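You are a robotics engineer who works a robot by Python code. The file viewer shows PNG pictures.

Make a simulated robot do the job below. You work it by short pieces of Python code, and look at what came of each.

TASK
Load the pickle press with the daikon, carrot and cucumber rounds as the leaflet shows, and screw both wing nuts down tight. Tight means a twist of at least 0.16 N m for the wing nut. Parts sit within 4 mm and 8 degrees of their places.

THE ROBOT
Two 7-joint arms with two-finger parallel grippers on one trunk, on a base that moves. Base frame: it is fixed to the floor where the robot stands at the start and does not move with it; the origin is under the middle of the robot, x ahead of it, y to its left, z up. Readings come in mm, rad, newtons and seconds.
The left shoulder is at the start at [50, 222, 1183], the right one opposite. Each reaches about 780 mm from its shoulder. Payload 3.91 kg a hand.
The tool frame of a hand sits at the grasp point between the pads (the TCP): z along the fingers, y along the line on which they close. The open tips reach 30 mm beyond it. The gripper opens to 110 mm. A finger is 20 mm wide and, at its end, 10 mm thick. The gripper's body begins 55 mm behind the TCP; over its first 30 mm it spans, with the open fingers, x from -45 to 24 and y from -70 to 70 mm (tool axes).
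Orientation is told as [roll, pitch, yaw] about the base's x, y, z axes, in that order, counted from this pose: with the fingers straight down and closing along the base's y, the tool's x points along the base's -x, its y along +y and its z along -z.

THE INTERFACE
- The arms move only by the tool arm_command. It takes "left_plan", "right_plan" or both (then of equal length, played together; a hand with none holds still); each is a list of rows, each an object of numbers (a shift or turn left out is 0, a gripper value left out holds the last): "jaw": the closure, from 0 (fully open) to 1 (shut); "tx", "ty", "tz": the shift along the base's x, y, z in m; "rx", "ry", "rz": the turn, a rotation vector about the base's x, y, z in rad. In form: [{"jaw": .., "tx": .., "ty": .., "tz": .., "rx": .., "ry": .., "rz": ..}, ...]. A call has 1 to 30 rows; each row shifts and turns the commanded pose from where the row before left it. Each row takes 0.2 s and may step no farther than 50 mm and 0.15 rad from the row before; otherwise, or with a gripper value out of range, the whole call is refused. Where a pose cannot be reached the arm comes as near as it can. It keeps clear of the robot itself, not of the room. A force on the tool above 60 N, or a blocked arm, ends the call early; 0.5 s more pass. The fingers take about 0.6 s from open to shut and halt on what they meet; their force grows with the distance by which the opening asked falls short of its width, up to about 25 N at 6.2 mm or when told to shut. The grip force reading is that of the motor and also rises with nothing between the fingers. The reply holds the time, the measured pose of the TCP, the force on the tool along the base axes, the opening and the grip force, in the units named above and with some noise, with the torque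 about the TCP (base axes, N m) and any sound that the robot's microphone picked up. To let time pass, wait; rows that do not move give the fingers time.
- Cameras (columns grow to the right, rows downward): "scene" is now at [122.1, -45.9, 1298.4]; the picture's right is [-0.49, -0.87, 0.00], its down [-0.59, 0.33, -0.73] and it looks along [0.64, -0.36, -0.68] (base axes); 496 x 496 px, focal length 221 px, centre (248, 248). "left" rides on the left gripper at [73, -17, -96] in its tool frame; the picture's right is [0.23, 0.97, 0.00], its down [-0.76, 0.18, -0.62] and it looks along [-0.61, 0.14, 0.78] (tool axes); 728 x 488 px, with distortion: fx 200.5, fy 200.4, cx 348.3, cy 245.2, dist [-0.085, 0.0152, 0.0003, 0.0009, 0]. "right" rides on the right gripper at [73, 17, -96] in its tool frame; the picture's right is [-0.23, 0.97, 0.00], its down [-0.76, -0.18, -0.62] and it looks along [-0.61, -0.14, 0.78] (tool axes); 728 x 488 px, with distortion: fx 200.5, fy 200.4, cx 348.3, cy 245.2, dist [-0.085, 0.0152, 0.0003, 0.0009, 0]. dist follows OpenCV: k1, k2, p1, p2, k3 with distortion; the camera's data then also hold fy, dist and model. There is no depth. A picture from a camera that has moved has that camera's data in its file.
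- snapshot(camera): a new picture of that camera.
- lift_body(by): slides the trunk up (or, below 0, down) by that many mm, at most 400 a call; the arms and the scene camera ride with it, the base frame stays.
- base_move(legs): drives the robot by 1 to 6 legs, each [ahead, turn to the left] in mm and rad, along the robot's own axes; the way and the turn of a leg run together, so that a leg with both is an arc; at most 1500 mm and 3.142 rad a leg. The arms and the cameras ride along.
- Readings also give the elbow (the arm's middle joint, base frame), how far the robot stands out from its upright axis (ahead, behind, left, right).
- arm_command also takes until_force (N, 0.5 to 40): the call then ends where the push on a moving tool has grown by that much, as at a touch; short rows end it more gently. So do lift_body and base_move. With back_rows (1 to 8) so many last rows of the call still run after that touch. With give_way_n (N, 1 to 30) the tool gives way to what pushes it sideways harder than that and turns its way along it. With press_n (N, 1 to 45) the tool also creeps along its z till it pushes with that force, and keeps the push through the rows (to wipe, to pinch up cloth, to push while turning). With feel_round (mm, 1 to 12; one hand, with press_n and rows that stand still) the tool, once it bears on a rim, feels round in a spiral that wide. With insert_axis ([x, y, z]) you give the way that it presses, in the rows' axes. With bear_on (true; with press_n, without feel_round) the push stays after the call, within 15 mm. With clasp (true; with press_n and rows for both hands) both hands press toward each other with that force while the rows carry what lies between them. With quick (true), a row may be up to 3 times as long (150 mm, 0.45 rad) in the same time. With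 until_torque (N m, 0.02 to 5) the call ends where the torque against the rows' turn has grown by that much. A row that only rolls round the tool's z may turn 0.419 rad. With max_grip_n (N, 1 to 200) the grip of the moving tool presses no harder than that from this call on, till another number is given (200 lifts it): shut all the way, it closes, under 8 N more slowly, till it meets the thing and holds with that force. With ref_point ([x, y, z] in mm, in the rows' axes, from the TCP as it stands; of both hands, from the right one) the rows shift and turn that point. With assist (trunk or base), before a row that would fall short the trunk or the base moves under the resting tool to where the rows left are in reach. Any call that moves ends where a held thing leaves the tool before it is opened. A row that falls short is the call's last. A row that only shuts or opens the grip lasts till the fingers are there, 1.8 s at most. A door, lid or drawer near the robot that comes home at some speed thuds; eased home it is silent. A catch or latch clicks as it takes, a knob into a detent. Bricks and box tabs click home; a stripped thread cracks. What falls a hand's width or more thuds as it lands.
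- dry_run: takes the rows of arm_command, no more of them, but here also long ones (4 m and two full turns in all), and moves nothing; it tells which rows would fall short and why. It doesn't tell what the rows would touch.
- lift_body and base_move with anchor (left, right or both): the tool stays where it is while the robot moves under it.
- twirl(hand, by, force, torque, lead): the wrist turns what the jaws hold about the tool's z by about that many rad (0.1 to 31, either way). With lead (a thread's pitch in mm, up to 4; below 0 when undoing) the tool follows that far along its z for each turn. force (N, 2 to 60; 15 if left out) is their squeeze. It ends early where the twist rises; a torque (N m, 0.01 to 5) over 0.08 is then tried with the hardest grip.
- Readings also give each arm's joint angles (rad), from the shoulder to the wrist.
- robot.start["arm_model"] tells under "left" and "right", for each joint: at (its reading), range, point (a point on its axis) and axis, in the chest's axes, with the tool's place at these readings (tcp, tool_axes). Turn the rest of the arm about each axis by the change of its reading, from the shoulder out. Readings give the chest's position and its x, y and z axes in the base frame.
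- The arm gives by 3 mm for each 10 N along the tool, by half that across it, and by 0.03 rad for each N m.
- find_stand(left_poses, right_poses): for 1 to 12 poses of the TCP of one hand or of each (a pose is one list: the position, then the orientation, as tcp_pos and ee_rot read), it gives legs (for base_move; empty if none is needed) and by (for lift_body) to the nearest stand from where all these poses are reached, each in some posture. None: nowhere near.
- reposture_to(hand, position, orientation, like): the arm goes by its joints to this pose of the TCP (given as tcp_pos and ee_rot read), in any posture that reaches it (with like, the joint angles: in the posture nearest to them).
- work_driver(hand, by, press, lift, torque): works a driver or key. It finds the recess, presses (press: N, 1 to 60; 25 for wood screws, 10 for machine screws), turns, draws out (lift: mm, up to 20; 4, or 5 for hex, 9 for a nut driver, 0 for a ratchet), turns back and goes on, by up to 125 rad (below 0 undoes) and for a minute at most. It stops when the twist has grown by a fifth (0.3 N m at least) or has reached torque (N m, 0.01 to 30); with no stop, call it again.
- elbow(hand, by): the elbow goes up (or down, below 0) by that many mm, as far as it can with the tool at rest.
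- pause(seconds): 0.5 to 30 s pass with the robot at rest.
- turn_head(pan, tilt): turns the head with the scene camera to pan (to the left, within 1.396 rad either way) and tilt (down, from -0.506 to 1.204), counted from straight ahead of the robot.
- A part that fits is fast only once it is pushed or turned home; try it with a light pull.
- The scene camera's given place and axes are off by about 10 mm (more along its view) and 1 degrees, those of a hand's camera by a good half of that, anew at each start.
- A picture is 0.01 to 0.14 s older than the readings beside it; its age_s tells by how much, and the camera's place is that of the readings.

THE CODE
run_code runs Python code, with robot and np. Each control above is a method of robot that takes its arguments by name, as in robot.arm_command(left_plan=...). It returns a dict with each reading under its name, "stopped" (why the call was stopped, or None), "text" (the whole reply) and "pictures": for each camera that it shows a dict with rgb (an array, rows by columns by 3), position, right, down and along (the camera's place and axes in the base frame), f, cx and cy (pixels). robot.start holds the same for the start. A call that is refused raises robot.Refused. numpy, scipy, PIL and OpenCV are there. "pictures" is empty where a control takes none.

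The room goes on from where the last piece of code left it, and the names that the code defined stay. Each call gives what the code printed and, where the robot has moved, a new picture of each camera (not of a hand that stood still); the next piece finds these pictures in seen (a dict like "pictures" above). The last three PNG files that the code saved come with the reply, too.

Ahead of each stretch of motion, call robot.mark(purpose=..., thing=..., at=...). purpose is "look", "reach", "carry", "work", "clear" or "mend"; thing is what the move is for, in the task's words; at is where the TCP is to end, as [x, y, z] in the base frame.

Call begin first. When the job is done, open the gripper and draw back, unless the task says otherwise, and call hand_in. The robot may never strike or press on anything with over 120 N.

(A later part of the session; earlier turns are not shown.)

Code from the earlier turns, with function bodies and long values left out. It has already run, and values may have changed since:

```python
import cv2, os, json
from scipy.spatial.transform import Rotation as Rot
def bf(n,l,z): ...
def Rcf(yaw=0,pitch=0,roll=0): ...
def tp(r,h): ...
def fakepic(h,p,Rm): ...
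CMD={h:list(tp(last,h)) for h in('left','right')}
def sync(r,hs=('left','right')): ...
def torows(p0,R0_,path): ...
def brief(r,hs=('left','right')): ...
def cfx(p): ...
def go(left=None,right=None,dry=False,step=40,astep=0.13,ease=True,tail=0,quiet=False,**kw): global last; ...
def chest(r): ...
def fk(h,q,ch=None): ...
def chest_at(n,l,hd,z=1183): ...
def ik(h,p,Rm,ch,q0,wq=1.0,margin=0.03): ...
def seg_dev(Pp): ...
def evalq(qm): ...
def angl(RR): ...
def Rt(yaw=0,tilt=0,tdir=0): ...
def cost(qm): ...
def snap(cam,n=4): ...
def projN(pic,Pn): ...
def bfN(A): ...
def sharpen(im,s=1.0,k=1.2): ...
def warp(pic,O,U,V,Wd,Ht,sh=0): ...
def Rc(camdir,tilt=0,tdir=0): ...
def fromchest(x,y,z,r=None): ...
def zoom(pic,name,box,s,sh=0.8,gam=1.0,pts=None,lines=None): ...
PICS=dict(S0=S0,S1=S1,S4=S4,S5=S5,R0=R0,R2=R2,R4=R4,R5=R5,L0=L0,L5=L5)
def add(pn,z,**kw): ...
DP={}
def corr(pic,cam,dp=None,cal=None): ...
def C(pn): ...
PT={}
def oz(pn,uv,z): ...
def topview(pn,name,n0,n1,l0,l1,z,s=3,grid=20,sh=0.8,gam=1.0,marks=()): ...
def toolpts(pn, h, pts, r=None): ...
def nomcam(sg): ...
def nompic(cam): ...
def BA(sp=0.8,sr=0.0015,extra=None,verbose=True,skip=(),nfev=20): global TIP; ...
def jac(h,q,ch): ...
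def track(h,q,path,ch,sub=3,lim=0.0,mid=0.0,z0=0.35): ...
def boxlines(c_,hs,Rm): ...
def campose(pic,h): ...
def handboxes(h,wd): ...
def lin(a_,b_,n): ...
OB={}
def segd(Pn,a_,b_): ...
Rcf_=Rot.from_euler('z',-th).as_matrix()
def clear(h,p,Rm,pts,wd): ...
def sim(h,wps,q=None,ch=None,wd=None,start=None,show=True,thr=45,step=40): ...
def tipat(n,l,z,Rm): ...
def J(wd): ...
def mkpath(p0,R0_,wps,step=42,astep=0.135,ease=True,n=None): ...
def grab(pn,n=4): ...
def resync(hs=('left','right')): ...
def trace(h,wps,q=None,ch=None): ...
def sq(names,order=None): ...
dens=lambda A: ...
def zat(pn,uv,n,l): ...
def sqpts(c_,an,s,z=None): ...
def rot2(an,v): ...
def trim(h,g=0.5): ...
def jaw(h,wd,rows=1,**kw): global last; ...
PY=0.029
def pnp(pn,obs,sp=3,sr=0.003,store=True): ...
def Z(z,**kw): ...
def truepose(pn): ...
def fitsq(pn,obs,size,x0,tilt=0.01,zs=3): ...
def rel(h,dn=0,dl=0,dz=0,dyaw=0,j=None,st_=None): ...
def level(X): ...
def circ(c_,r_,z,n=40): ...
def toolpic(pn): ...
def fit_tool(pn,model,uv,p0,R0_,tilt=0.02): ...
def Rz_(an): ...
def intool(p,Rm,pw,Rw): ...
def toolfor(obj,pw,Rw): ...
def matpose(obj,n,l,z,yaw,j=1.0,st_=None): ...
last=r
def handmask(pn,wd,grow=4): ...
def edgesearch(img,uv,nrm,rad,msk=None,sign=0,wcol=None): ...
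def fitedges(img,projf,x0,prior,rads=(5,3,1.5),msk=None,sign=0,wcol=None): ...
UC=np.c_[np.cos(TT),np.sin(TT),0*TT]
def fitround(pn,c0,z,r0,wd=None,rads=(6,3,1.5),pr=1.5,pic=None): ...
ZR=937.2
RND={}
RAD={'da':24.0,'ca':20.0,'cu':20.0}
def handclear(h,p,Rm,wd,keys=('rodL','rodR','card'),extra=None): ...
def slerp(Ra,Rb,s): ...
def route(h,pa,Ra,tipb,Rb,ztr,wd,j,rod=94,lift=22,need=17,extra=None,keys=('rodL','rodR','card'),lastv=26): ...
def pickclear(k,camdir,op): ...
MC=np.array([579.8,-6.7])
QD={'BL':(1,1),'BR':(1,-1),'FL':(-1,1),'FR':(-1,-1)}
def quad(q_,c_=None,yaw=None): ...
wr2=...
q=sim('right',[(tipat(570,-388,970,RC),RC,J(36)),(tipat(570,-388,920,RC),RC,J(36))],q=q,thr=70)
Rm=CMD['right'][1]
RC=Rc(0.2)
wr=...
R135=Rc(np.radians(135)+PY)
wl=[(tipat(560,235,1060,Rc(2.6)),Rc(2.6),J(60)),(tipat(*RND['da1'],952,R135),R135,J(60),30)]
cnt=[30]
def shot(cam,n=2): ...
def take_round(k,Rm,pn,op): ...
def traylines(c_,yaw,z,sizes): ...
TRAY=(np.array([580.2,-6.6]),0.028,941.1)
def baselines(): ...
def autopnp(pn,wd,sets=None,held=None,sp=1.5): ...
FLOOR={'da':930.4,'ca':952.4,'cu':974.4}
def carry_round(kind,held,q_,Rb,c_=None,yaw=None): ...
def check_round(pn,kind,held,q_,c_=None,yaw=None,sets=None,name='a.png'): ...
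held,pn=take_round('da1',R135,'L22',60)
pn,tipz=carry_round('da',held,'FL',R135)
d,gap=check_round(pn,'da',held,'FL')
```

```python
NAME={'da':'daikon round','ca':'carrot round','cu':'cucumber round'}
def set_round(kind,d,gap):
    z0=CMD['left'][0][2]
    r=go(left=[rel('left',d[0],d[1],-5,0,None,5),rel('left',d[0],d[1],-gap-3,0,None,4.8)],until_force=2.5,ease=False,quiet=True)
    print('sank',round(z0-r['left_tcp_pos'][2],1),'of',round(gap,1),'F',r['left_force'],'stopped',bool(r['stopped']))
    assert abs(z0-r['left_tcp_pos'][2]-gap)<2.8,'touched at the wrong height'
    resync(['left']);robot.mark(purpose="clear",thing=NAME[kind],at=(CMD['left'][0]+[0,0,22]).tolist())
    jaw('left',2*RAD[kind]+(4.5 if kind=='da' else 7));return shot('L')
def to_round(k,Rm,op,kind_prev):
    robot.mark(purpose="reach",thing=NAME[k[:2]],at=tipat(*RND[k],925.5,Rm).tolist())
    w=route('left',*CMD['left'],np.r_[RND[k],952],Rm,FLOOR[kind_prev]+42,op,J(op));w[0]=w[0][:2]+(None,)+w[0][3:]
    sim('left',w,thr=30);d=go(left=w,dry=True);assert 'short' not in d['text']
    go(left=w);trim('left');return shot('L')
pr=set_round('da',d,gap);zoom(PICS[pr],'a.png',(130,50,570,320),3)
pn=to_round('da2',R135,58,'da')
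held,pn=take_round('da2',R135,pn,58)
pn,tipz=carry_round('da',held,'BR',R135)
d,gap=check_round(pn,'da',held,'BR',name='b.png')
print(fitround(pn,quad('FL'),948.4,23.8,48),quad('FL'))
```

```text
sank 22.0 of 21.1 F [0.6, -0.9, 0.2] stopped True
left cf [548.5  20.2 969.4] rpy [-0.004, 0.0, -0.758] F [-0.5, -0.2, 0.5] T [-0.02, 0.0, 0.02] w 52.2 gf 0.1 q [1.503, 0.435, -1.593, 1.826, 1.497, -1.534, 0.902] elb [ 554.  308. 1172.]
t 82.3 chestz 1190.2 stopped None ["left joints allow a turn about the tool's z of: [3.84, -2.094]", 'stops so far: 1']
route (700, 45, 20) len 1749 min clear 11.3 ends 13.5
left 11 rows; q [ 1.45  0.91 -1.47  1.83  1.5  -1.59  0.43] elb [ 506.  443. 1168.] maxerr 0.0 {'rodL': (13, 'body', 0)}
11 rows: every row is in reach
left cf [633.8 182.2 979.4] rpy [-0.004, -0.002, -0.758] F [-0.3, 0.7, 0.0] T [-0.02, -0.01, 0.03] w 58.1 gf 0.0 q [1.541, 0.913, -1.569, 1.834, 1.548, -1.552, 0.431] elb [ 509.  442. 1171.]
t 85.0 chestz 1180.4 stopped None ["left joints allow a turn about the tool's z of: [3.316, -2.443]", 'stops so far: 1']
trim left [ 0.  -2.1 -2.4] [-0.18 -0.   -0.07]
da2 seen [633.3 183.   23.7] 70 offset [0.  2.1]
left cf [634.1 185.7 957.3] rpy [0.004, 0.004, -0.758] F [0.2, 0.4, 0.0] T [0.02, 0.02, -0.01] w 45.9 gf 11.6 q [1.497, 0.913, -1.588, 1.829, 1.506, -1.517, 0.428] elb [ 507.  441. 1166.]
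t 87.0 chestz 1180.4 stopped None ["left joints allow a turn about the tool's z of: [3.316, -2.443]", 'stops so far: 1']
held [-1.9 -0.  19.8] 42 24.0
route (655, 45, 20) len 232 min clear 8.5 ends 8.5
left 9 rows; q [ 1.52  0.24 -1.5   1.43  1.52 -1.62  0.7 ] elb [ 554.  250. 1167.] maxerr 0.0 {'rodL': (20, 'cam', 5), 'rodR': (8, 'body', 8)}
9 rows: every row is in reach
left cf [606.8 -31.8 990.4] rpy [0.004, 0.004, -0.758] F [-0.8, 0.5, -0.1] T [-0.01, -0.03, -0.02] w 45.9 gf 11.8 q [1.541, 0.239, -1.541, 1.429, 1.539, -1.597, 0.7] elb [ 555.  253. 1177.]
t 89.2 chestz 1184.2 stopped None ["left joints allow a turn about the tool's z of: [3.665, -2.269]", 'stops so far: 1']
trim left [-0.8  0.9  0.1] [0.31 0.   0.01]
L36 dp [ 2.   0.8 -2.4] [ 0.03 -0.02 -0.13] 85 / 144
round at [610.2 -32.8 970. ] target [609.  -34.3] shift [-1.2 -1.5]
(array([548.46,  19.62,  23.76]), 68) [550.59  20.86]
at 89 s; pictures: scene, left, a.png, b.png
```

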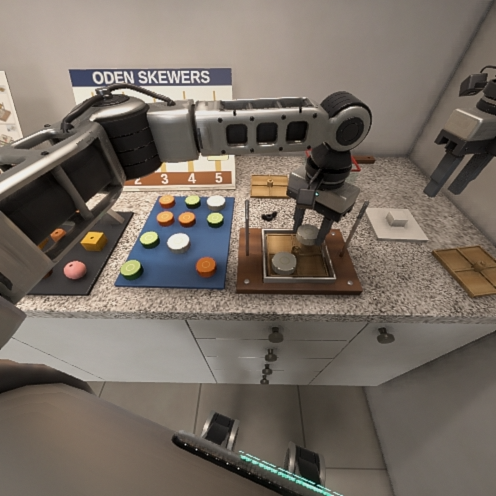

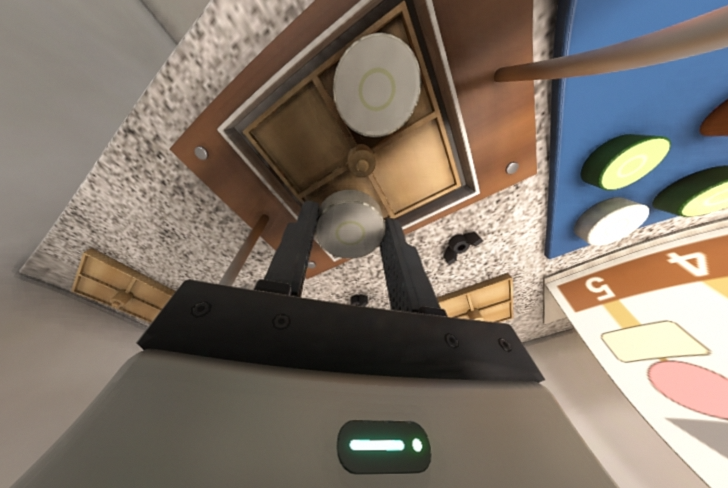

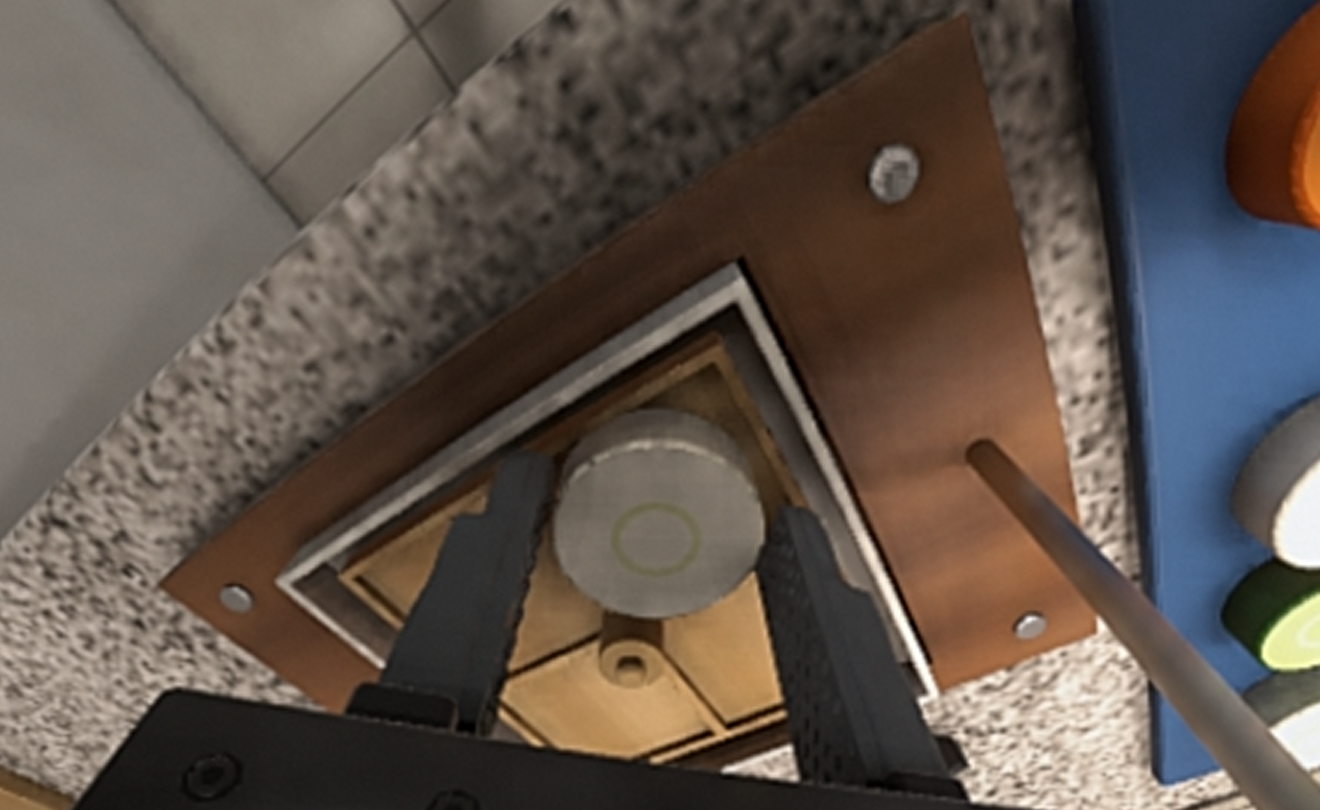

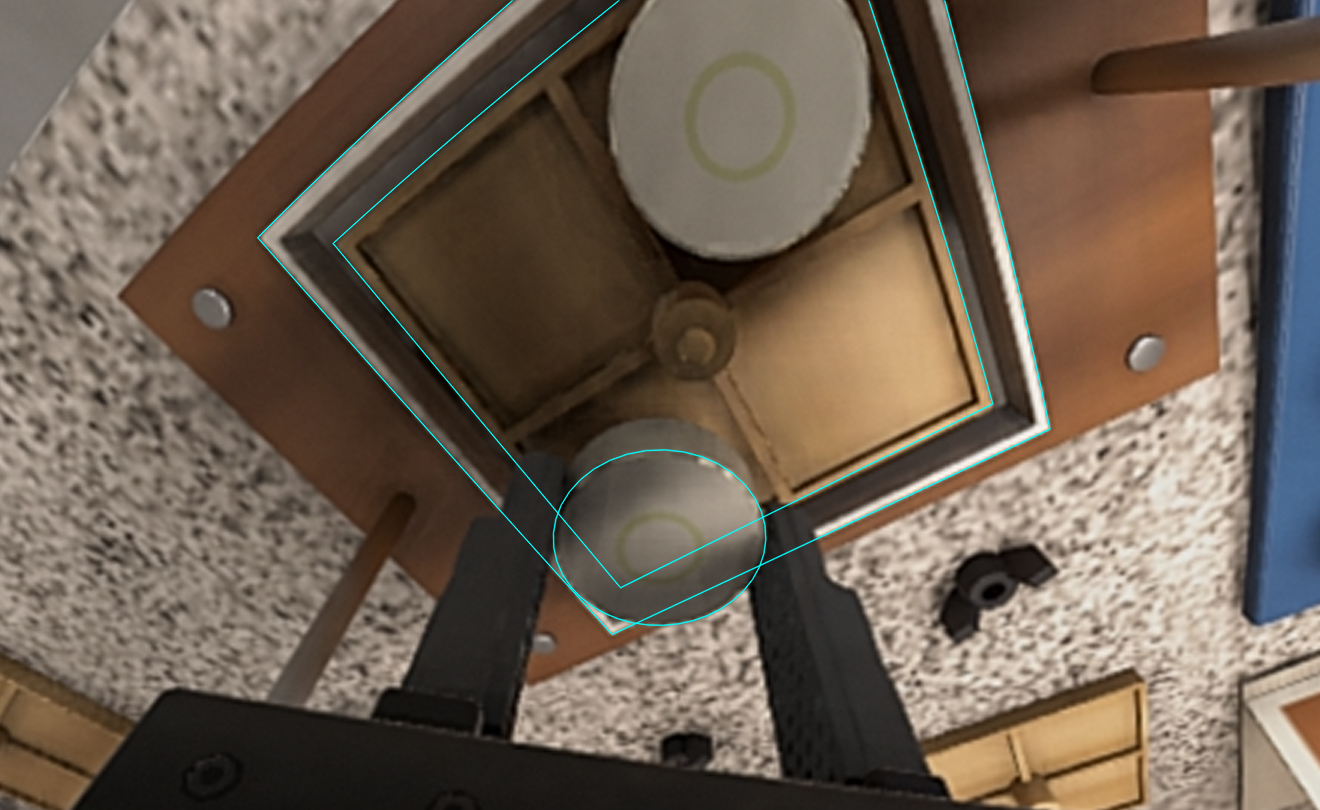

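```python
def fitsquare(pn,c0,yaw0,z,size,wd,held=None,sign=-1,pr=0.5,rads=(3,2,1.5)):
    Pn,Tn,On,sg=traylines(np.zeros(2),0,0,[(1,sign)]);msk=handmask(pn,wd) if pn[0]!='S' else None;pic=C(pn)
    if held is not None:
        tpic=toolpic(pn);cc,rr,hh=held;uv=np.vstack([projN(tpic,cc+(rr+2)*UC+[0,0,dz]) for dz in(0,hh)]);cv2.fillConvexPoly(msk,cv2.convexHull(uv.astype(np.int32)),255)
    def pf(x):
        Q=Rot.from_euler('z',x[2]).as_matrix();A=(Pn*x[3])@Q.T+np.r_[x[:2],z]
        return projN(pic,bfN(A)),projN(pic,bfN(A+0.3*Tn@Q.T)),projN(pic,bfN(A+0.3*On@Q.T))
    x,n_,N=fitedges(pic['rgb'],pf,np.r_[c0,yaw0,size],[5,5,.05,pr],rads,msk,sg);return x.round(3),n_
print('mat',fitsquare(pn,MC,PY,933.8,116.6,48,(held,24,18)),fitsquare(pn,MC,PY,933.8,110.6,48,(held,24,18),sign=1))
print('pin',oz(pn,(130+695/3,50+347/3),952))
for z in(947.4,948.4,949.4): print(z,fitround(pn,quad('FL'),z,23.8,48))
print('screws',oz(pn,(130+211/3,50+308/3),928.2),PT['sFR'],oz(pn,(130+1145/3,50+352/3),928.2),PT['sBL'])
print('centre by base',np.mean([PT[k] for k in('sFL','sFR','sBL','sBR')],0),(PT['rodL1']+PT['rodR1'])/2,np.mean([PT[k] for k in('bFL','bFR','bBL','bBR')],0))
topview(pn,'a.png',505,655,-80,70,933.8,6,10,marks=[sqpts(np.r_[MC,0],PY,116.6),circ([548.46,19.62],24,0),circ(quad('FL'),1,0)],gam=0.7)
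```

```text
mat (array([580.56,  -6.55,   0.03, 116.6 ]), 51) (array([580.55,  -6.43,   0.02, 111.  ]), 47)
pin [580.2  -6.6 952. ]
947.4 (array([548.51,  19.73,  23.94]), 68)
948.4 (array([548.46,  19.62,  23.76]), 68)
949.4 (array([548.4 ,  19.51,  23.59]), 68)
screws [ 516.  -106.9  928.2] [ 514.59 -106.76  928.48] [645.4  95.5 928.2] [644.86  96.23 927.97]
centre by base [579.63  -5.25 928.36] [ 579.65   -5.55 1067.92] [579.84  -5.26 926.3 ]
at 89 s; pictures: a.png
```

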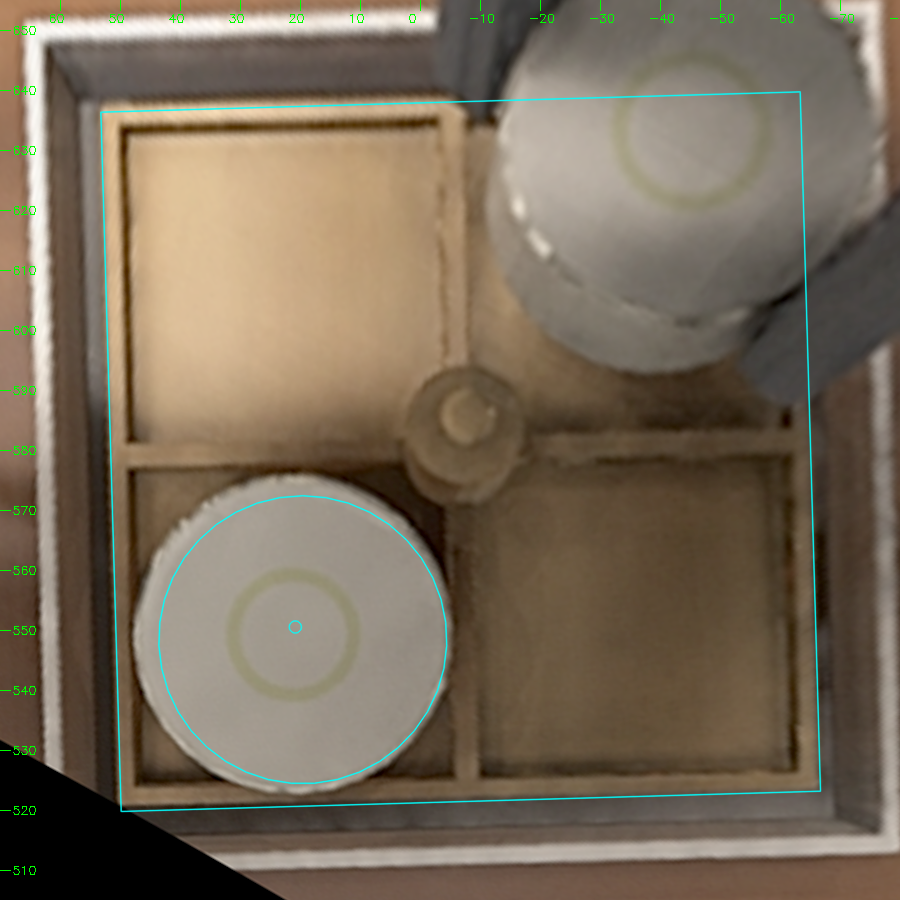

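```python
MC=np.array([580.3,-6.0]);PY=0.028
p,Rt_=truepose(pn);d=0.7*(quad('BR')-cfx(p+Rt_@held)[:2]);print(d)
pr=set_round('da',d,gap)
autopnp(pr,53);print('BR',fitround(pr,quad('BR'),948.4,23.8,53,rads=(4,2,1.5)),quad('BR'),'hand',cfx(truepose(pr)[0]),cfx(CMD['left'][0]))
robot.mark(purpose="mend",thing="daikon round",at=tipat(*quad('FL'),943.5,R135).tolist())
t=quad('FL');c_=cfx(CMD['left'][0])
w=[(tipat(c_[0],c_[1],960,R135),R135,None,22),(tipat(*(c_[:2]*.5+t*.5),966,R135),R135,J(62),25),(tipat(*t,958,R135),R135,J(62),20),(tipat(*t,944,R135),R135,J(62),8)]
sim('left',w,thr=30);go(left=w,tail=1);trim('left',0);pn=shot('L');autopnp(pn,62)
print('hand',cfx(truepose(pn)[0]),t,fitround(pn,[548.5,19.7],948.4,23.8,62,rads=(4,2,1.5)),'BR',fitround(pn,quad('BR'),948.4,23.8,62,rads=(4,2,1.5)))
zoom(PICS[pn],'a.png',(130,50,570,320),3)
```

```text
[-0.49 -0.58]
sank 22.6 of 21.6 F [-0.2, 0.9, 0.3] stopped True
left cf [605.5 -32.7 968.5] rpy [0.006, 0.006, -0.757] F [0.0, -0.5, 0.0] T [-0.02, 0.01, -0.01] w 52.6 gf 0.0 q [1.503, 0.236, -1.56, 1.429, 1.506, -1.564, 0.703] elb [ 555.  247. 1165.]
t 92.2 chestz 1184.2 stopped None ["left joints allow a turn about the tool's z of: [3.665, -2.269]", 'stops so far: 1']
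L37 dp [ 1.9 -0.6 -2.5] [-0.04  0.08  0.03] 92 / 144
BR (array([607.41, -33.94,  23.82]), 38) [609.48 -33.59] hand [606.55 -32.88 967.5 ] [605.08 -32.55 969.38]
left 8 rows; q [ 1.46  0.44 -1.51  1.82  1.48 -1.61  0.89] elb [ 552.  310. 1154.] maxerr 0.0 {'rodL': (11, 'body', 7), 'rodR': (7, 'body', 0)}
left cf [554.3  20.3 974.4] rpy [0.0, -0.004, -0.747] F [0.0, -0.3, 0.5] T [0.02, 0.0, 0.0] w 61.8 gf 0.2 q [1.485, 0.438, -1.538, 1.813, 1.492, -1.583, 0.89] elb [ 554.  311. 1162.]
t 94.1 chestz 1184.2 stopped None ["left joints allow a turn about the tool's z of: [3.84, -2.094]", 'stops so far: 1']
trim left [ 3.2 -1.3  0.9] [-0.17 -0.19  0.45]
L38 dp [ 0.9 -0.  -1.7] [0.   0.   0.07] 64 / 144
hand [555.39  20.31 973.75] [551.12  21.59] (array([548.07,  19.2 ,  23.54]), 49) BR (array([607.69, -34.33,  23.75]), 35)
at 94 s; pictures: scene, left, a.png
```

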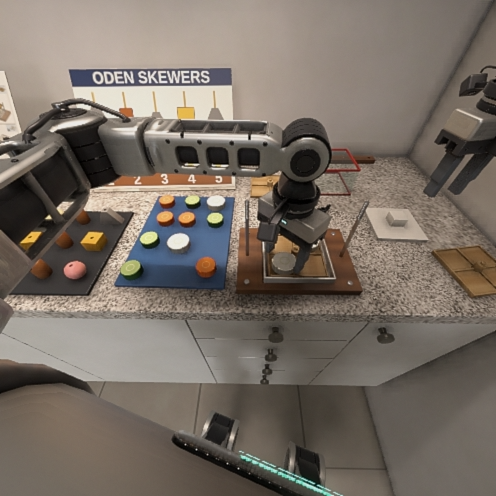

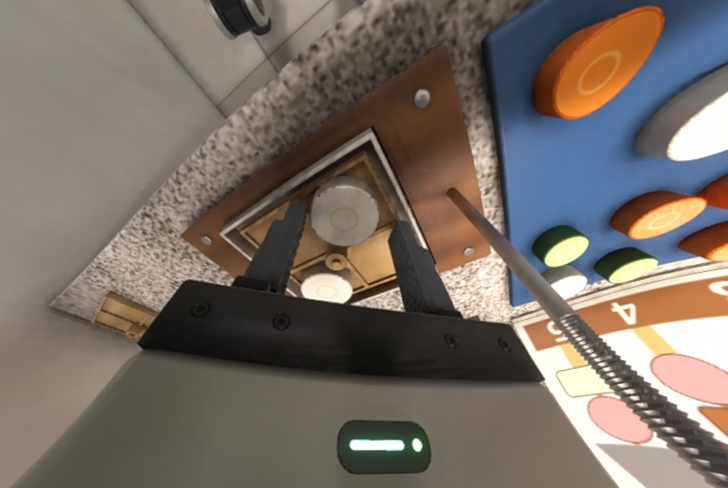

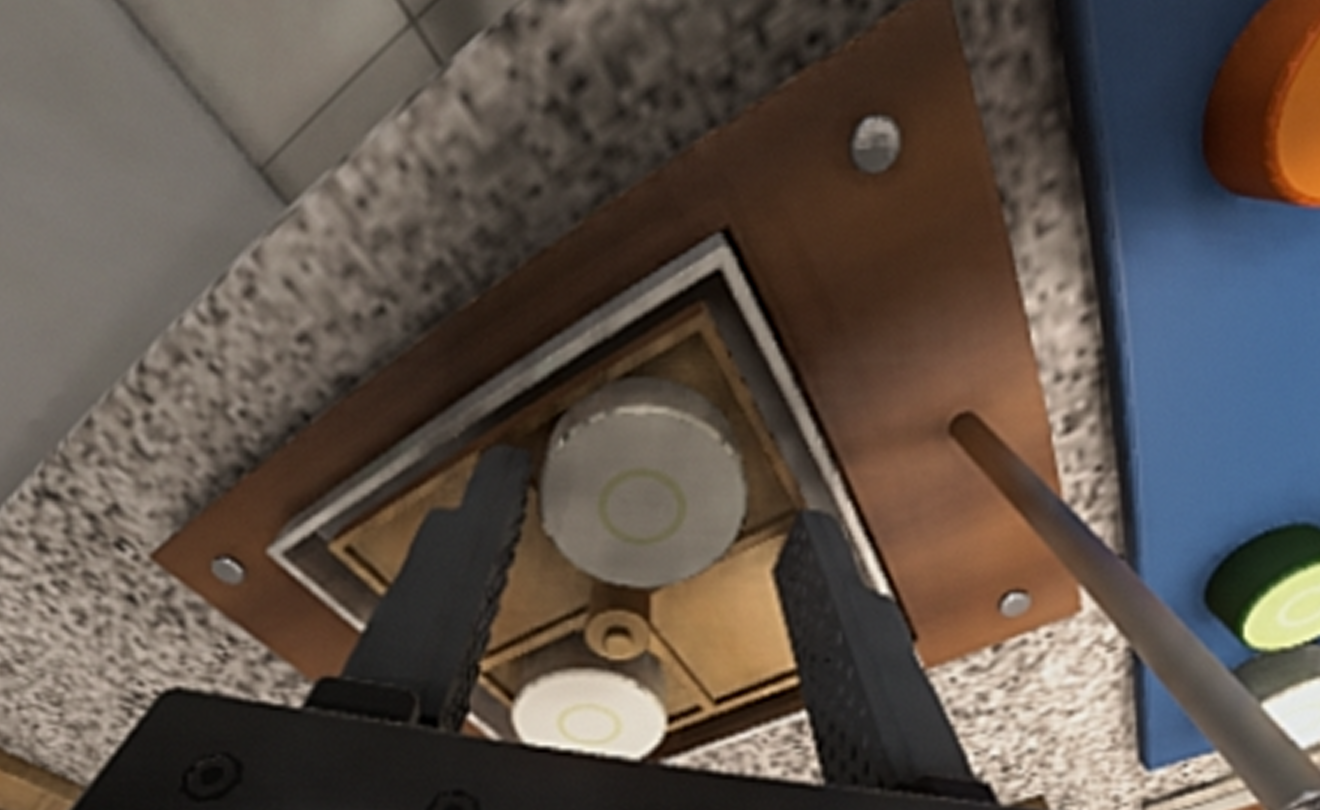

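```python
jaw('left',51.6,max_grip_n=12);pn2=shot('L');autopnp(pn2,52)
print(fitround(pn2,quad('FL'),948.4,23.8,52,rads=(4,2,1.5)),quad('FL'),fitsquare(pn2,MC,PY,933.8,116.6,52,(np.array([4,0,25.]),24,18)))
CMD['left'][0]=(truepose(pn2)[0]*2+CMD['left'][0])/3+[0,0,0.7]
zoom(PICS[pn2],'a.png',(130,50,570,320),3)
```

```text
left cf [554.2  20.2 974.3] rpy [0.0, -0.004, -0.749] F [-0.4, -0.2, -0.1] T [-0.02, 0.0, -0.03] w 53.4 gf 0.1 q [1.485, 0.438, -1.538, 1.813, 1.492, -1.583, 0.89] elb [ 553.  307. 1158.]
t 94.9 chestz 1184.2 stopped None ["left joints allow a turn about the tool's z of: [3.84, -2.094]", 'stops so far: 1']
L39 dp [ 1.3 -0.  -2.5] [ 0.01 -0.01  0.07] 72 / 144
(array([549.73,  20.89,  23.74]), 39) [551.12  21.59] (array([581.25,  -7.63,   0.02, 116.87]), 27)
at 95 s; pictures: scene, left, a.png
```

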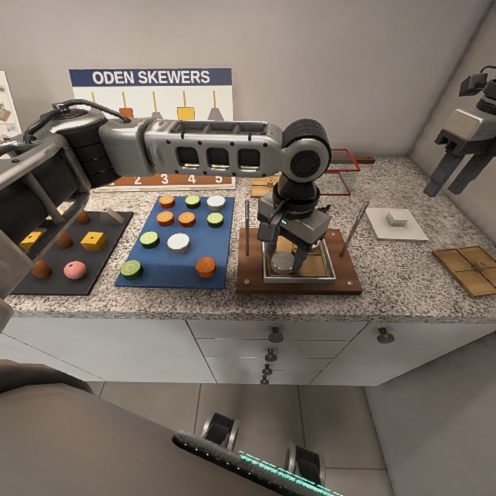

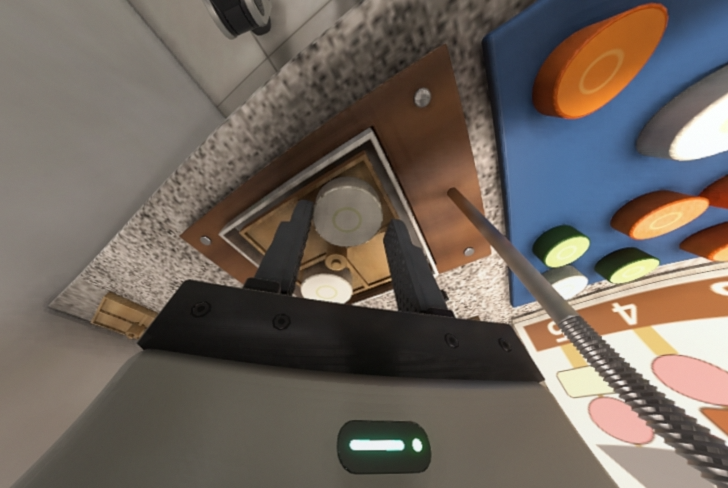

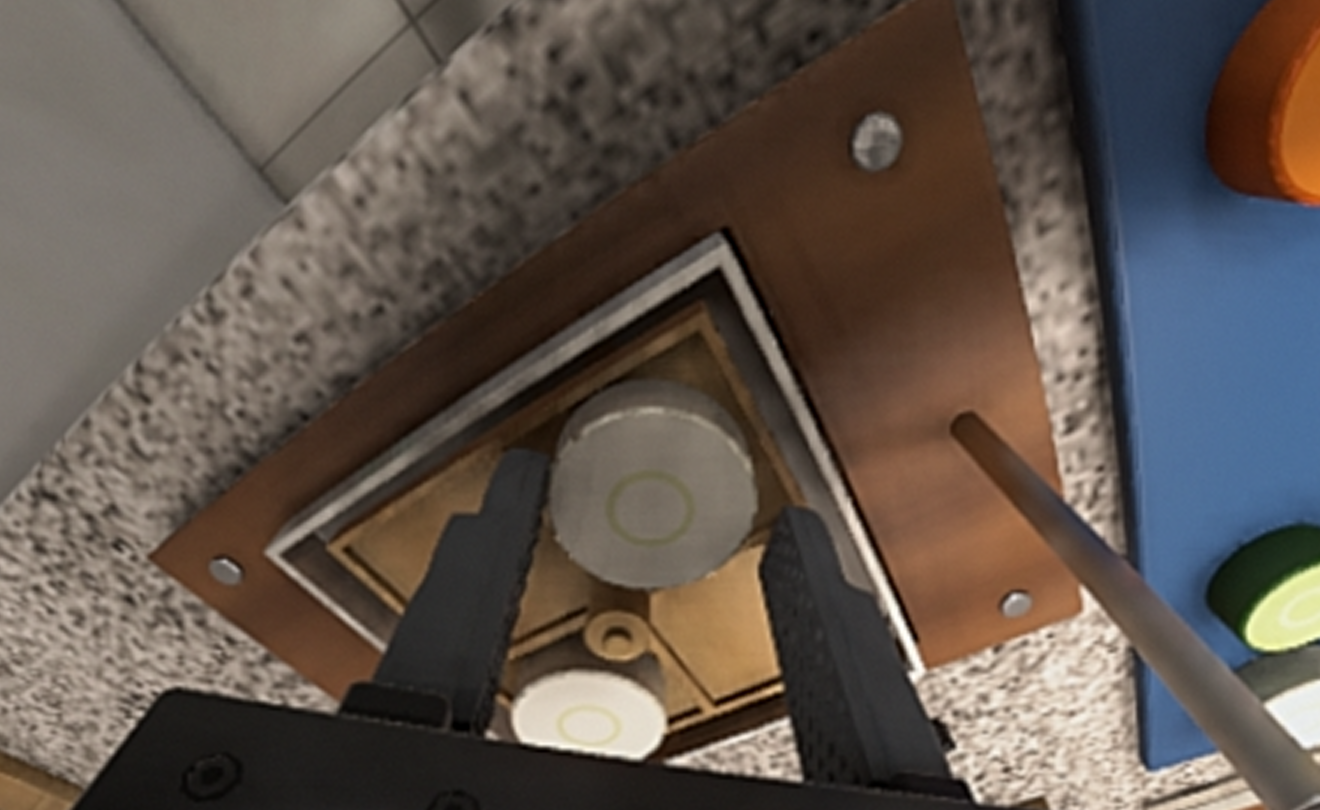

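```python
def touch(h,wps,force=2.5,**kw):
    p0,R0_=CMD[h];dense=mkpath(p0,R0_,[w[:3]+(0.25,) for w in wps],ease=False)
    r=go(**{h:wps},until_force=force,ease=False,quiet=True,**kw)
    if r['stopped']:
        pm=(tp(r,h)[0]+campose(robot.snapshot(camera=h)['pictures'][h],h)[0])/2
        i=int(np.argmin([abs(x[0][2]-pm[2]) for x in dense]));CMD[h]=[dense[i][0],dense[i][1]]
    return r
def set_round(kind,held,q_,d,gap,c_=None,yaw=None,sets=None):
    z0=CMD['left'][0][2];r0=RAD[kind]
    r=touch('left',[rel('left',d[0],d[1],-5,0,None,5),rel('left',d[0],d[1],-gap-3,0,None,4.8)])
    print('sank',round(z0-CMD['left'][0][2],1),'of',round(gap,1),'F',r['left_force'],'stopped',bool(r['stopped']))
    assert abs(z0-CMD['left'][0][2]-gap)<2.8,'touched at the wrong height'
    pn=shot('L');autopnp(pn,2*r0,sets,(held,r0,18));p,Rt_=truepose(pn);e=quad(q_,c_,yaw)-cfx(p+Rt_@held)[:2];print('at touchdown, off by',(-e).round(1))
    if np.linalg.norm(e)>2.0:
        go(left=[rel('left',e[0]*.9,e[1]*.9,0.3)],quiet=True,ease=False)
        pn=shot('L');autopnp(pn,2*r0,sets,(held,r0,18));p,Rt_=truepose(pn);print('after slide, off by',(cfx(p+Rt_@held)[:2]-quad(q_,c_,yaw)).round(1))
    robot.mark(purpose="clear",thing=NAME[kind],at=(CMD['left'][0]+[0,0,22]).tolist())
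    r=robot.arm_command(left_plan=[{'jaw':J(2*r0+(5 if kind=='da' else 8))}],max_grip_n=200);globals()['last']=r
    return shot('L')
def take_round(k,Rm,pn,op):
    r0=RAD[k[:2]];rf=r0-(0.2 if k[:2]=='da' else 0.9);x,n_=fitround(pn,RND[k],ZR,rf,op);p=cfx(campose(PICS[pn],'left')[0]);d=x[:2]-p[:2]
    print(k,'seen',x.round(1),n_,'offset',d.round(1))
    assert n_>35 and np.linalg.norm(x[:2]-RND[k])<4.5,'round not where expected'
    c_=cfx(CMD['left'][0]);t=c_[:2]+0.7*d
    go(left=[(tipat(*t,941,Rm),Rm,J(op),14),(tipat(*t,925.2,Rm),Rm,J(op),12)],quiet=True,ease=False)
    r=robot.arm_command(left_plan=[{'jaw':1.0}],max_grip_n=12);globals()['last']=r;pn=shot('L');p,Rt_=campose(PICS[pn],'left')
    x,n_=fitround(pn,cfx(p),ZR,rf,r['left_grip_width']);held=Rt_.T@(bf(x[0],x[1],ZR)-p)
    print('held',held.round(1),n_,round(x[2],1),'w',r['left_grip_width'],r['left_finger_force']);assert abs(r['left_grip_width']-2*r0)<4
    del RND[k];return held,pn
def carry_round(kind,held,q_,Rb,c_=None,yaw=None):
    fl=FLOOR[kind];tipz=fl+(18-(30-held[2]))
    t=quad(q_,c_,yaw)-cfx(Rb@np.r_[held[:2],0])[:2]
    robot.mark(purpose="carry",thing=NAME[kind],at=tipat(*t,tipz,Rb).tolist())
    w=route('left',*CMD['left'],np.r_[t,tipz+23],Rb,max(tipz+38,975),2*RAD[kind],1.0)
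    sim('left',w,thr=30);d=go(left=w,dry=True);assert 'short' not in d['text']
    go(left=w,quiet=True);trim('left',0.3);pn=shot('L');return pn,tipz
def to_round(k,Rm,op,kind_prev):
    robot.mark(purpose="reach",thing=NAME[k[:2]],at=tipat(*RND[k],925.5,Rm).tolist())
    w=route('left',*CMD['left'],np.r_[RND[k],952],Rm,FLOOR[kind_prev]+42,op,J(op));w[0]=w[0][:2]+(None,)+w[0][3:]
    sim('left',w,thr=30);d=go(left=w,dry=True);assert 'short' not in d['text']
    go(left=w,quiet=True);trim('left',0.3);return shot('L')
R225=Rc(np.radians(225)+PY);R135=Rc(np.radians(135)+PY);R45=Rc(np.radians(45)+PY)
print([(k,[(a_,pickclear(k,np.radians(a_),58)) for a_ in(150,180,200,225)]) for k in('da3','da4')])
w=route('left',*CMD['left'],np.r_[RND['da3'],952],R225,972,58,J(58))
w=route('left',tipat(*RND['da3'],925,R225),R225,np.r_[quad('FR'),960],R225,975,48,1.0)
w=route('left',tipat(*quad('FR'),937,R225),R225,np.r_[RND['da4'],952],R225,972,58,1.0)
w=route('left',tipat(*RND['da4'],925,R225),R225,np.r_[quad('BL'),960],R225,975,48,1.0)
```

```text
[('da3', [(150, (np.float64(5.9), np.float64(86.9))), (180, (np.float64(5.2), np.float64(94.4))), (200, (np.float64(6.7), np.float64(92.2))), (225, (np.float64(22.3), np.float64(53.2)))]), ('da4', [(150, (np.float64(3.9), np.float64(53.7))), (180, (np.float64(0.9), np.float64(72.1))), (200, (np.float64(0.5), np.float64(63.5))), (225, (np.float64(14.9), np.float64(51.7)))])]
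route (470, 45, 20) len 1442 min clear 11.0 ends 11.0
route (655, 45, 45) len 344 min clear 10.4 ends 10.4
route (670, 20, 20) len 1367 min clear 10.4 ends 10.4
route (685, 20, 20) len 232 min clear 9.3 ends 9.3
at 95 s; pictures: none, as the robot has not moved
```

```python
pn=to_round('da3',R225,60,'da')
held,pn=take_round('da3',R225,pn,60)
pn,tipz=carry_round('da',held,'FR',R225)
d,gap=check_round(pn,'da',held,'FR',name=None)
pr=set_round('da',held,'FR',d*0.6,gap)
autopnp(pr,53);print('FR',fitround(pr,quad('FR'),948.4,23.8,53,rads=(4,2,1.5)),quad('FR'));brief(last,['left'])
```

```text
route (470, 45, 20) len 1444 min clear 11.0 ends 11.0
left 15 rows; q [ 1.39  1.16 -1.4   2.01  1.51 -1.61  1.93] elb [ 458.  499. 1163.] maxerr 0.0 {'rodL': (11, 'body', 0)}
16 rows: every row is in reach
trim left [-0.1  3.9 -0.7] [ 0.17 -0.29  0.26]
da3 seen [604.9 248.5  23.7] 63 offset [ 2.7 -3.7]
held [-1.9 -0.2 17.4] 40 23.9 w 46.1 12.2
route (655, 45, 45) len 344 min clear 10.0 ends 10.0
left 12 rows; q [ 1.45  0.24 -1.46  1.63  1.46 -1.66  2.46] elb [ 554.  251. 1155.] maxerr 0.0 {'rodL': (19, 'cam', 3), 'rodR': (10, 'body', 11)}
12 rows: every row is in reach
trim left [-4.3 -2.6  0.9] [-0.11 -0.18  0.1 ]
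L42 dp [ 3.2  0.4 -2.1] [ 0.02 -0.    0.01] 68 / 144
round at [551.3 -37.5 970.6] target [552.7 -35.2] shift [1.4 2.3]
sank 22.4 of 22.2 F [0.7, 0.2, 0.6] stopped True
L43 dp [ 1.5  0.1 -1.4] [-0.01 -0.    0.04] 69 / 144
at touchdown, off by [0.6 1.1]
L44 dp [ 1.5  0.2 -1.4] [-0.01  0.    0.02] 55 / 144
FR (array([554.13, -34.92,  23.92]), 41) [552.71 -35.18]
left cf [550.3 -37.4 966.5] rpy [-0.004, 0.001, 0.815] F [-0.2, -0.4, -0.1] T [0.03, 0.0, 0.02] w 53.0 gf 0.0 q [1.482, 0.25, -1.548, 1.635, 1.482, -1.576, 2.47] elb [ 553.  255. 1158.]
t 106.1 chestz 1182.8 stopped None ["left joints allow a turn about the tool's z of: [5.411, -0.524]", 'stops so far: 1']
at 106 s; pictures: scene, left
```

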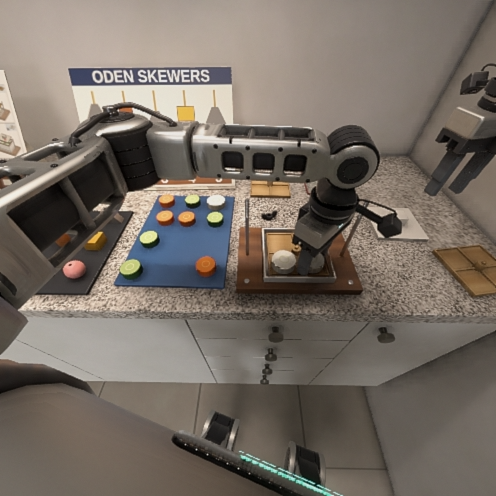

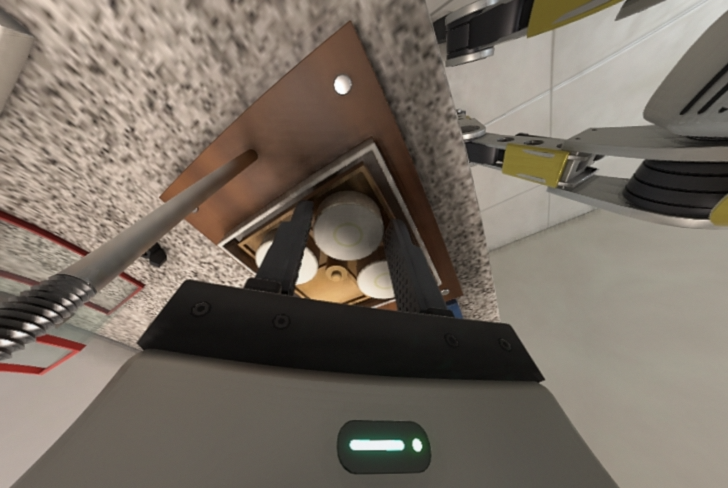

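```python
route.__defaults__=(94,22,22,None,('rodL','rodR','card'),22)
pn=to_round('da4',R225,60,'da')
held,pn=take_round('da4',R225,pn,60)
pn,tipz=carry_round('da',held,'BL',R225)
d,gap=check_round(pn,'da',held,'BL',name=None)
for q_ in('FL','FR','BR'): x,n_=fitround(pn,quad(q_),948.4,23.8,48,rads=(4,2,1.5));print(q_,(x[:2]-quad(q_)).round(1),n_)
pr=set_round('da',held,'BL',d*0.6,gap)
autopnp(pr,53)
for q_ in QD: x,n_=fitround(pr,quad(q_),948.4,23.8,53,rads=(4,2,1.5));print(q_,(x[:2]-quad(q_)).round(1),n_)
brief(last,['left'])
```

```text
route (685, 20, 20) len 1435 min clear 10.8 ends 10.8
left 11 rows; q [ 1.46  0.67 -1.42  1.21  1.46 -1.62  1.61] elb [ 538.  377. 1160.] maxerr 0.0 {'rodL': (23, 'body', 2), 'rodR': (11, 'body', 0)}
11 rows: every row is in reach
trim left [-1.3  0.4  2.8] [-0.22 -0.11  0.12]
da4 seen [754.9 185.5  23.8] 71 offset [ 3.4 -0.3]
held [-0.6  0.1 18.7] 42 24.2 w 46.5 12.8
route (685, 20, 20) len 233 min clear 9.4 ends 9.4
left 9 rows; q [ 1.48  0.42 -1.45  1.61  1.49 -1.66  2.26] elb [ 553.  305. 1157.] maxerr 0.0 {'rodL': (9, 'body', 8)}
9 rows: every row is in reach
trim left [-1.4  1.3 -0.2] [ 0.28 -0.15  0.17]
L47 dp [ 2.2  0.1 -1.3] [-0.1  -0.06  0.01] 80 / 144
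round at [608.   25.1 970.2] target [607.9  23.2] shift [-0.1 -1.9]
FL [-1.1 -0.9] 63
FR [1.  0.3] 60
BR [-0.7 -0. ] 51
sank 22.5 of 21.8 F [-0.8, -0.3, 0.3] stopped True
L48 dp [ 1.7 -0.2 -2.2] [-0.16 -0.1   0.06] 93 / 144
at touchdown, off by [ 2.  -1.5]
L49 dp [-0.  -0.7 -2.9] [-0.2  -0.11 -0.01] 91 / 144
after slide, off by [ 0.6 -0.6]
L50 dp [-0.4 -0.8 -2.8] [-0.14 -0.07  0.03] 91 / 144
BL [-0.1 -1.6] 37
BR [-0.5 -0.1] 40
FL [-1.2 -1.3] 64
FR [1.  0.1] 62
left cf [606.8  20.9 967.1] rpy [0.001, -0.005, 0.817] F [0.0, 0.2, 0.3] T [0.0, 0.0, 0.01] w 53.3 gf 0.1 q [1.48, 0.421, -1.525, 1.613, 1.485, -1.587, 2.274] elb [ 553.  308. 1154.]
t 116.3 chestz 1179.3 stopped None ["left joints allow a turn about the tool's z of: [5.236, -0.698]", 'stops so far: 1']
at 116 s; pictures: scene, left
```

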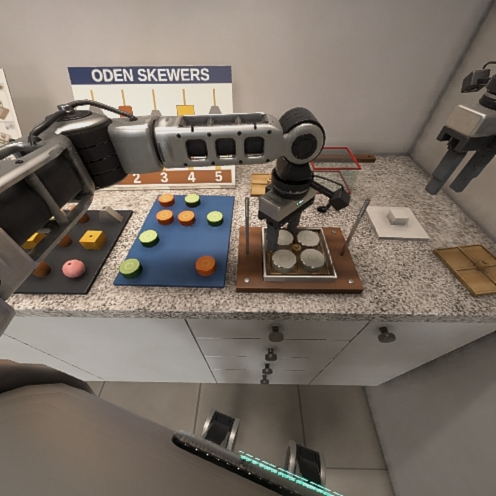

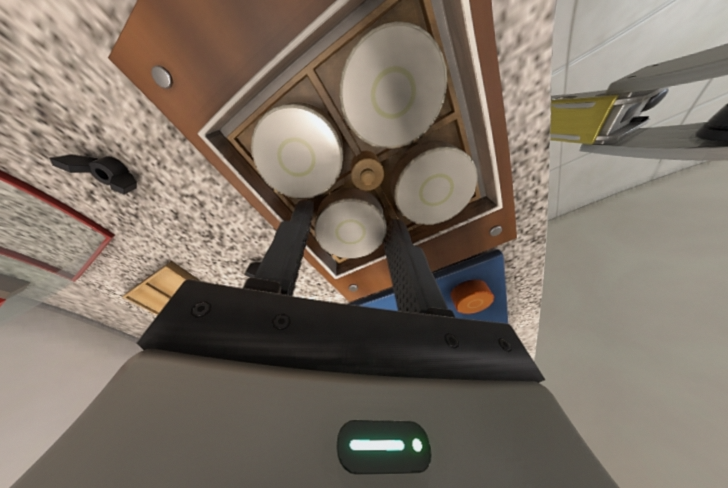

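```python
pn=shot('R');pC=pn
x,n_=fitsquare(pn,[570.4,-387.8],0.2,917.2,116.6,40,rads=(4,2,1.5));print('matC',x,n_,'lid',fitsquare(pn,[706.8,-269],-0.01,917.8,116,40,pr=3,rads=(4,2,1.5)))
mC=x
def swivel(h,q,dz,ch):
    q=np.array(q,float);p0,R0_,pts,Jm=jac(h,q,ch);zt=pts[3][2]+dz
    for _ in range(200):
        p,Rm,pts,Jm=jac(h,q,ch);v=np.linalg.svd(Jm)[2][-1];g=(jac(h,q+1e-3*v,ch)[2][3][2]-pts[3][2])/1e-3
        if abs(zt-pts[3][2])<1: break
        q=q+v*np.clip((zt-pts[3][2])/g,-.03,.03);q=track(h,q,[(p0,R0_)],ch,1)[-1][0]
    return q
RCg=Rc(0.2);Rpl=Rc(PY)
wg=[(tipat(590,-360,1000,RCg),RCg,J(36)),(tipat(*mC[:2],950,RCg),RCg,J(36)),(tipat(*mC[:2],920,RCg),RCg,J(36))]
wc=[(tipat(*mC[:2],950,RCg),RCg,1.0),(tipat(630,-290,1000,RCg),RCg,1.0),(tipat(685,-170,1005,Rpl),Rpl,1.0),(tipat(685,-50,1005,Rpl),Rpl,1.0),(tipat(620,-6,995,Rpl),Rpl,1.0),(tipat(*MC,975,Rpl),Rpl,1.0)]
for dz in(0,40,70):
    q=swivel('right',last['right_joint angles'],dz,chest(last));print(dz,q)
    q=sim('right',wg,q=q,thr=60);q=sim('right',wc,q=q,thr=60)
for k in('ca1','ca2','ca3','ca4'): print(k,[(a_,pickclear(k,np.radians(a_),52)) for a_ in(135,225)])
zoom(PICS[pC],'a.png',(280,0,560,260),4,lines=[projN(C(pC),bfN(dens(sqpts(np.r_[mC[:2],917.2],mC[2],116.6))))])
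```

```text
matC [ 568.38 -387.16    0.18  116.75] 33 lid (array([ 705.48, -268.94,   -0.01,  115.52]), 72)
0 [ 1.88  0.51 -1.78  1.18 -1.31  1.62  0.17]
right 7 rows; q [ 1.66  0.86 -1.86  1.29 -1.45  1.38 -0.05] elb [ 285. -411. 1193.] maxerr 0.0 {'wallR': (2, 'elbow', 5)}
right 15 rows; q [ 1.75  0.12 -1.75  1.45 -1.37  1.44  1.01] elb [ 419. -243. 1230.] maxerr 0.0 {'rodL': (37, 'body', 13), 'rodR': (37, 'body', 12), 'wallR': (2, 'elbow', 0)}
40 [ 2.05  0.45 -2.11  1.18 -1.06  1.47  0.11]
right 7 rows; q [ 1.86  0.79 -2.2   1.29 -1.25  1.23 -0.08] elb [ 294. -401. 1230.] maxerr 0.0 {'wallR': (12, 'elbow', 5)}
right 15 rows; q [ 1.94  0.06 -2.    1.45 -1.13  1.24  0.95] elb [ 411. -224. 1279.] maxerr 0.0 {'rodL': (37, 'body', 13), 'rodR': (37, 'body', 12), 'wallR': (12, 'elbow', 0)}
70 [ 2.17  0.37 -2.38  1.18 -0.83  1.35  0.02]
right 7 rows; q [ 1.87  0.78 -2.22  1.29 -1.23  1.22 -0.09] elb [ 295. -399. 1233.] maxerr 0.0 {'wallR': (14, 'elbow', 6)}
right 15 rows; q [ 1.95  0.05 -2.01  1.45 -1.12  1.23  0.94] elb [ 410. -222. 1282.] maxerr 0.0 {'rodL': (37, 'body', 13), 'rodR': (37, 'body', 12), 'wallR': (13, 'elbow', 0)}
ca1 [(135, (np.float64(88.9), np.float64(36.1))), (225, (np.float64(89.5), np.float64(25.5)))]
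ca2 [(135, (np.float64(6.6), np.float64(110.6))), (225, (np.float64(7.8), np.float64(77.6)))]
ca3 [(135, (np.float64(6.6), np.float64(106.2))), (225, (np.float64(7.8), np.float64(107.2)))]
ca4 [(135, (np.float64(13.6), np.float64(39.8))), (225, (np.float64(18.7), np.float64(41.3)))]
at 116 s; pictures: a.png
```

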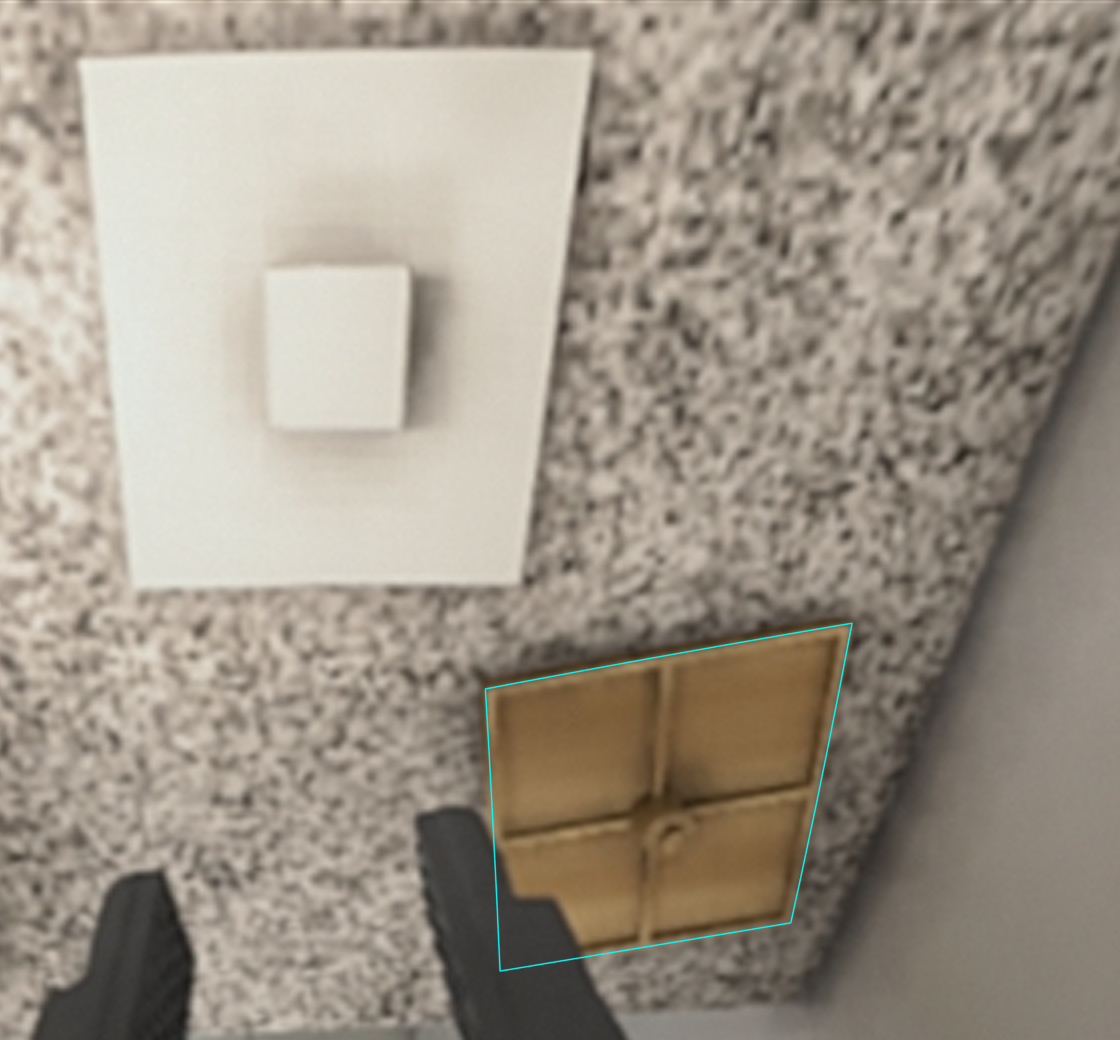

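```python
tl=0.25;RCg=Rc(0.2,tl,0.2+np.pi);Rpl=Rc(PY,tl,PY+np.pi);mC=np.array([569.6,-387.5,0.195])
wg=[(tipat(600,-340,1010,Rc(0.2,0.2,0.2+np.pi)),Rc(0.2,0.2,0.2+np.pi),J(36)),(tipat(*mC[:2],950,RCg),RCg,J(36),30)]
wc=[(tipat(*mC[:2],950,RCg),RCg,1.0),(tipat(610,-290,1000,Rc(0.15,0.15,np.pi)),Rc(0.15,0.15,np.pi),1.0),(tipat(675,-170,1005,Rc(PY)),Rc(PY),1.0),(tipat(675,-50,1005,Rc(PY)),Rc(PY),1.0),(tipat(620,-6,1000,Rc(PY,0.1,np.pi)),Rc(PY,0.1,np.pi),1.0),(tipat(*MC,975,Rpl),Rpl,1.0)]
q=sim('right',wg+[(tipat(*mC[:2],921,RCg),RCg,J(36))],thr=60);q=sim('right',wc,q=q,thr=60)
wl=route('left',*CMD['left'],np.r_[RND['ca2'],952],R225,972,52,J(52));wl[0]=wl[0][:2]+(None,)+wl[0][3:]
sim('left',wl);d=go(left=wl,right=wg,dry=True)
```

```text
right 8 rows; q [ 1.67  0.62 -1.96  0.98 -1.35  1.58 -0.15] elb [ 341. -370. 1196.] maxerr 0.0 {'wallR': (35, 'body', 6)}
right 15 rows; q [ 1.73 -0.02 -1.79  1.13 -1.15  1.61  0.81] elb [ 430. -205. 1221.] maxerr 0.0 {'rodL': (38, 'body', 13), 'rodR': (38, 'body', 14), 'wallR': (35, 'body', 0)}
route (685, 45, 65) len 283 min clear 7.4 ends 7.4
left 10 rows; q [ 1.43  1.   -1.4   1.64  1.5  -1.62  1.72] elb [ 490.  462. 1158.] maxerr 0.0 {'rodL': (8, 'body', 0), 'rodR': (30, 'cam', 0)}
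10 rows: every row is in reach
at 116 s; pictures: scene
```

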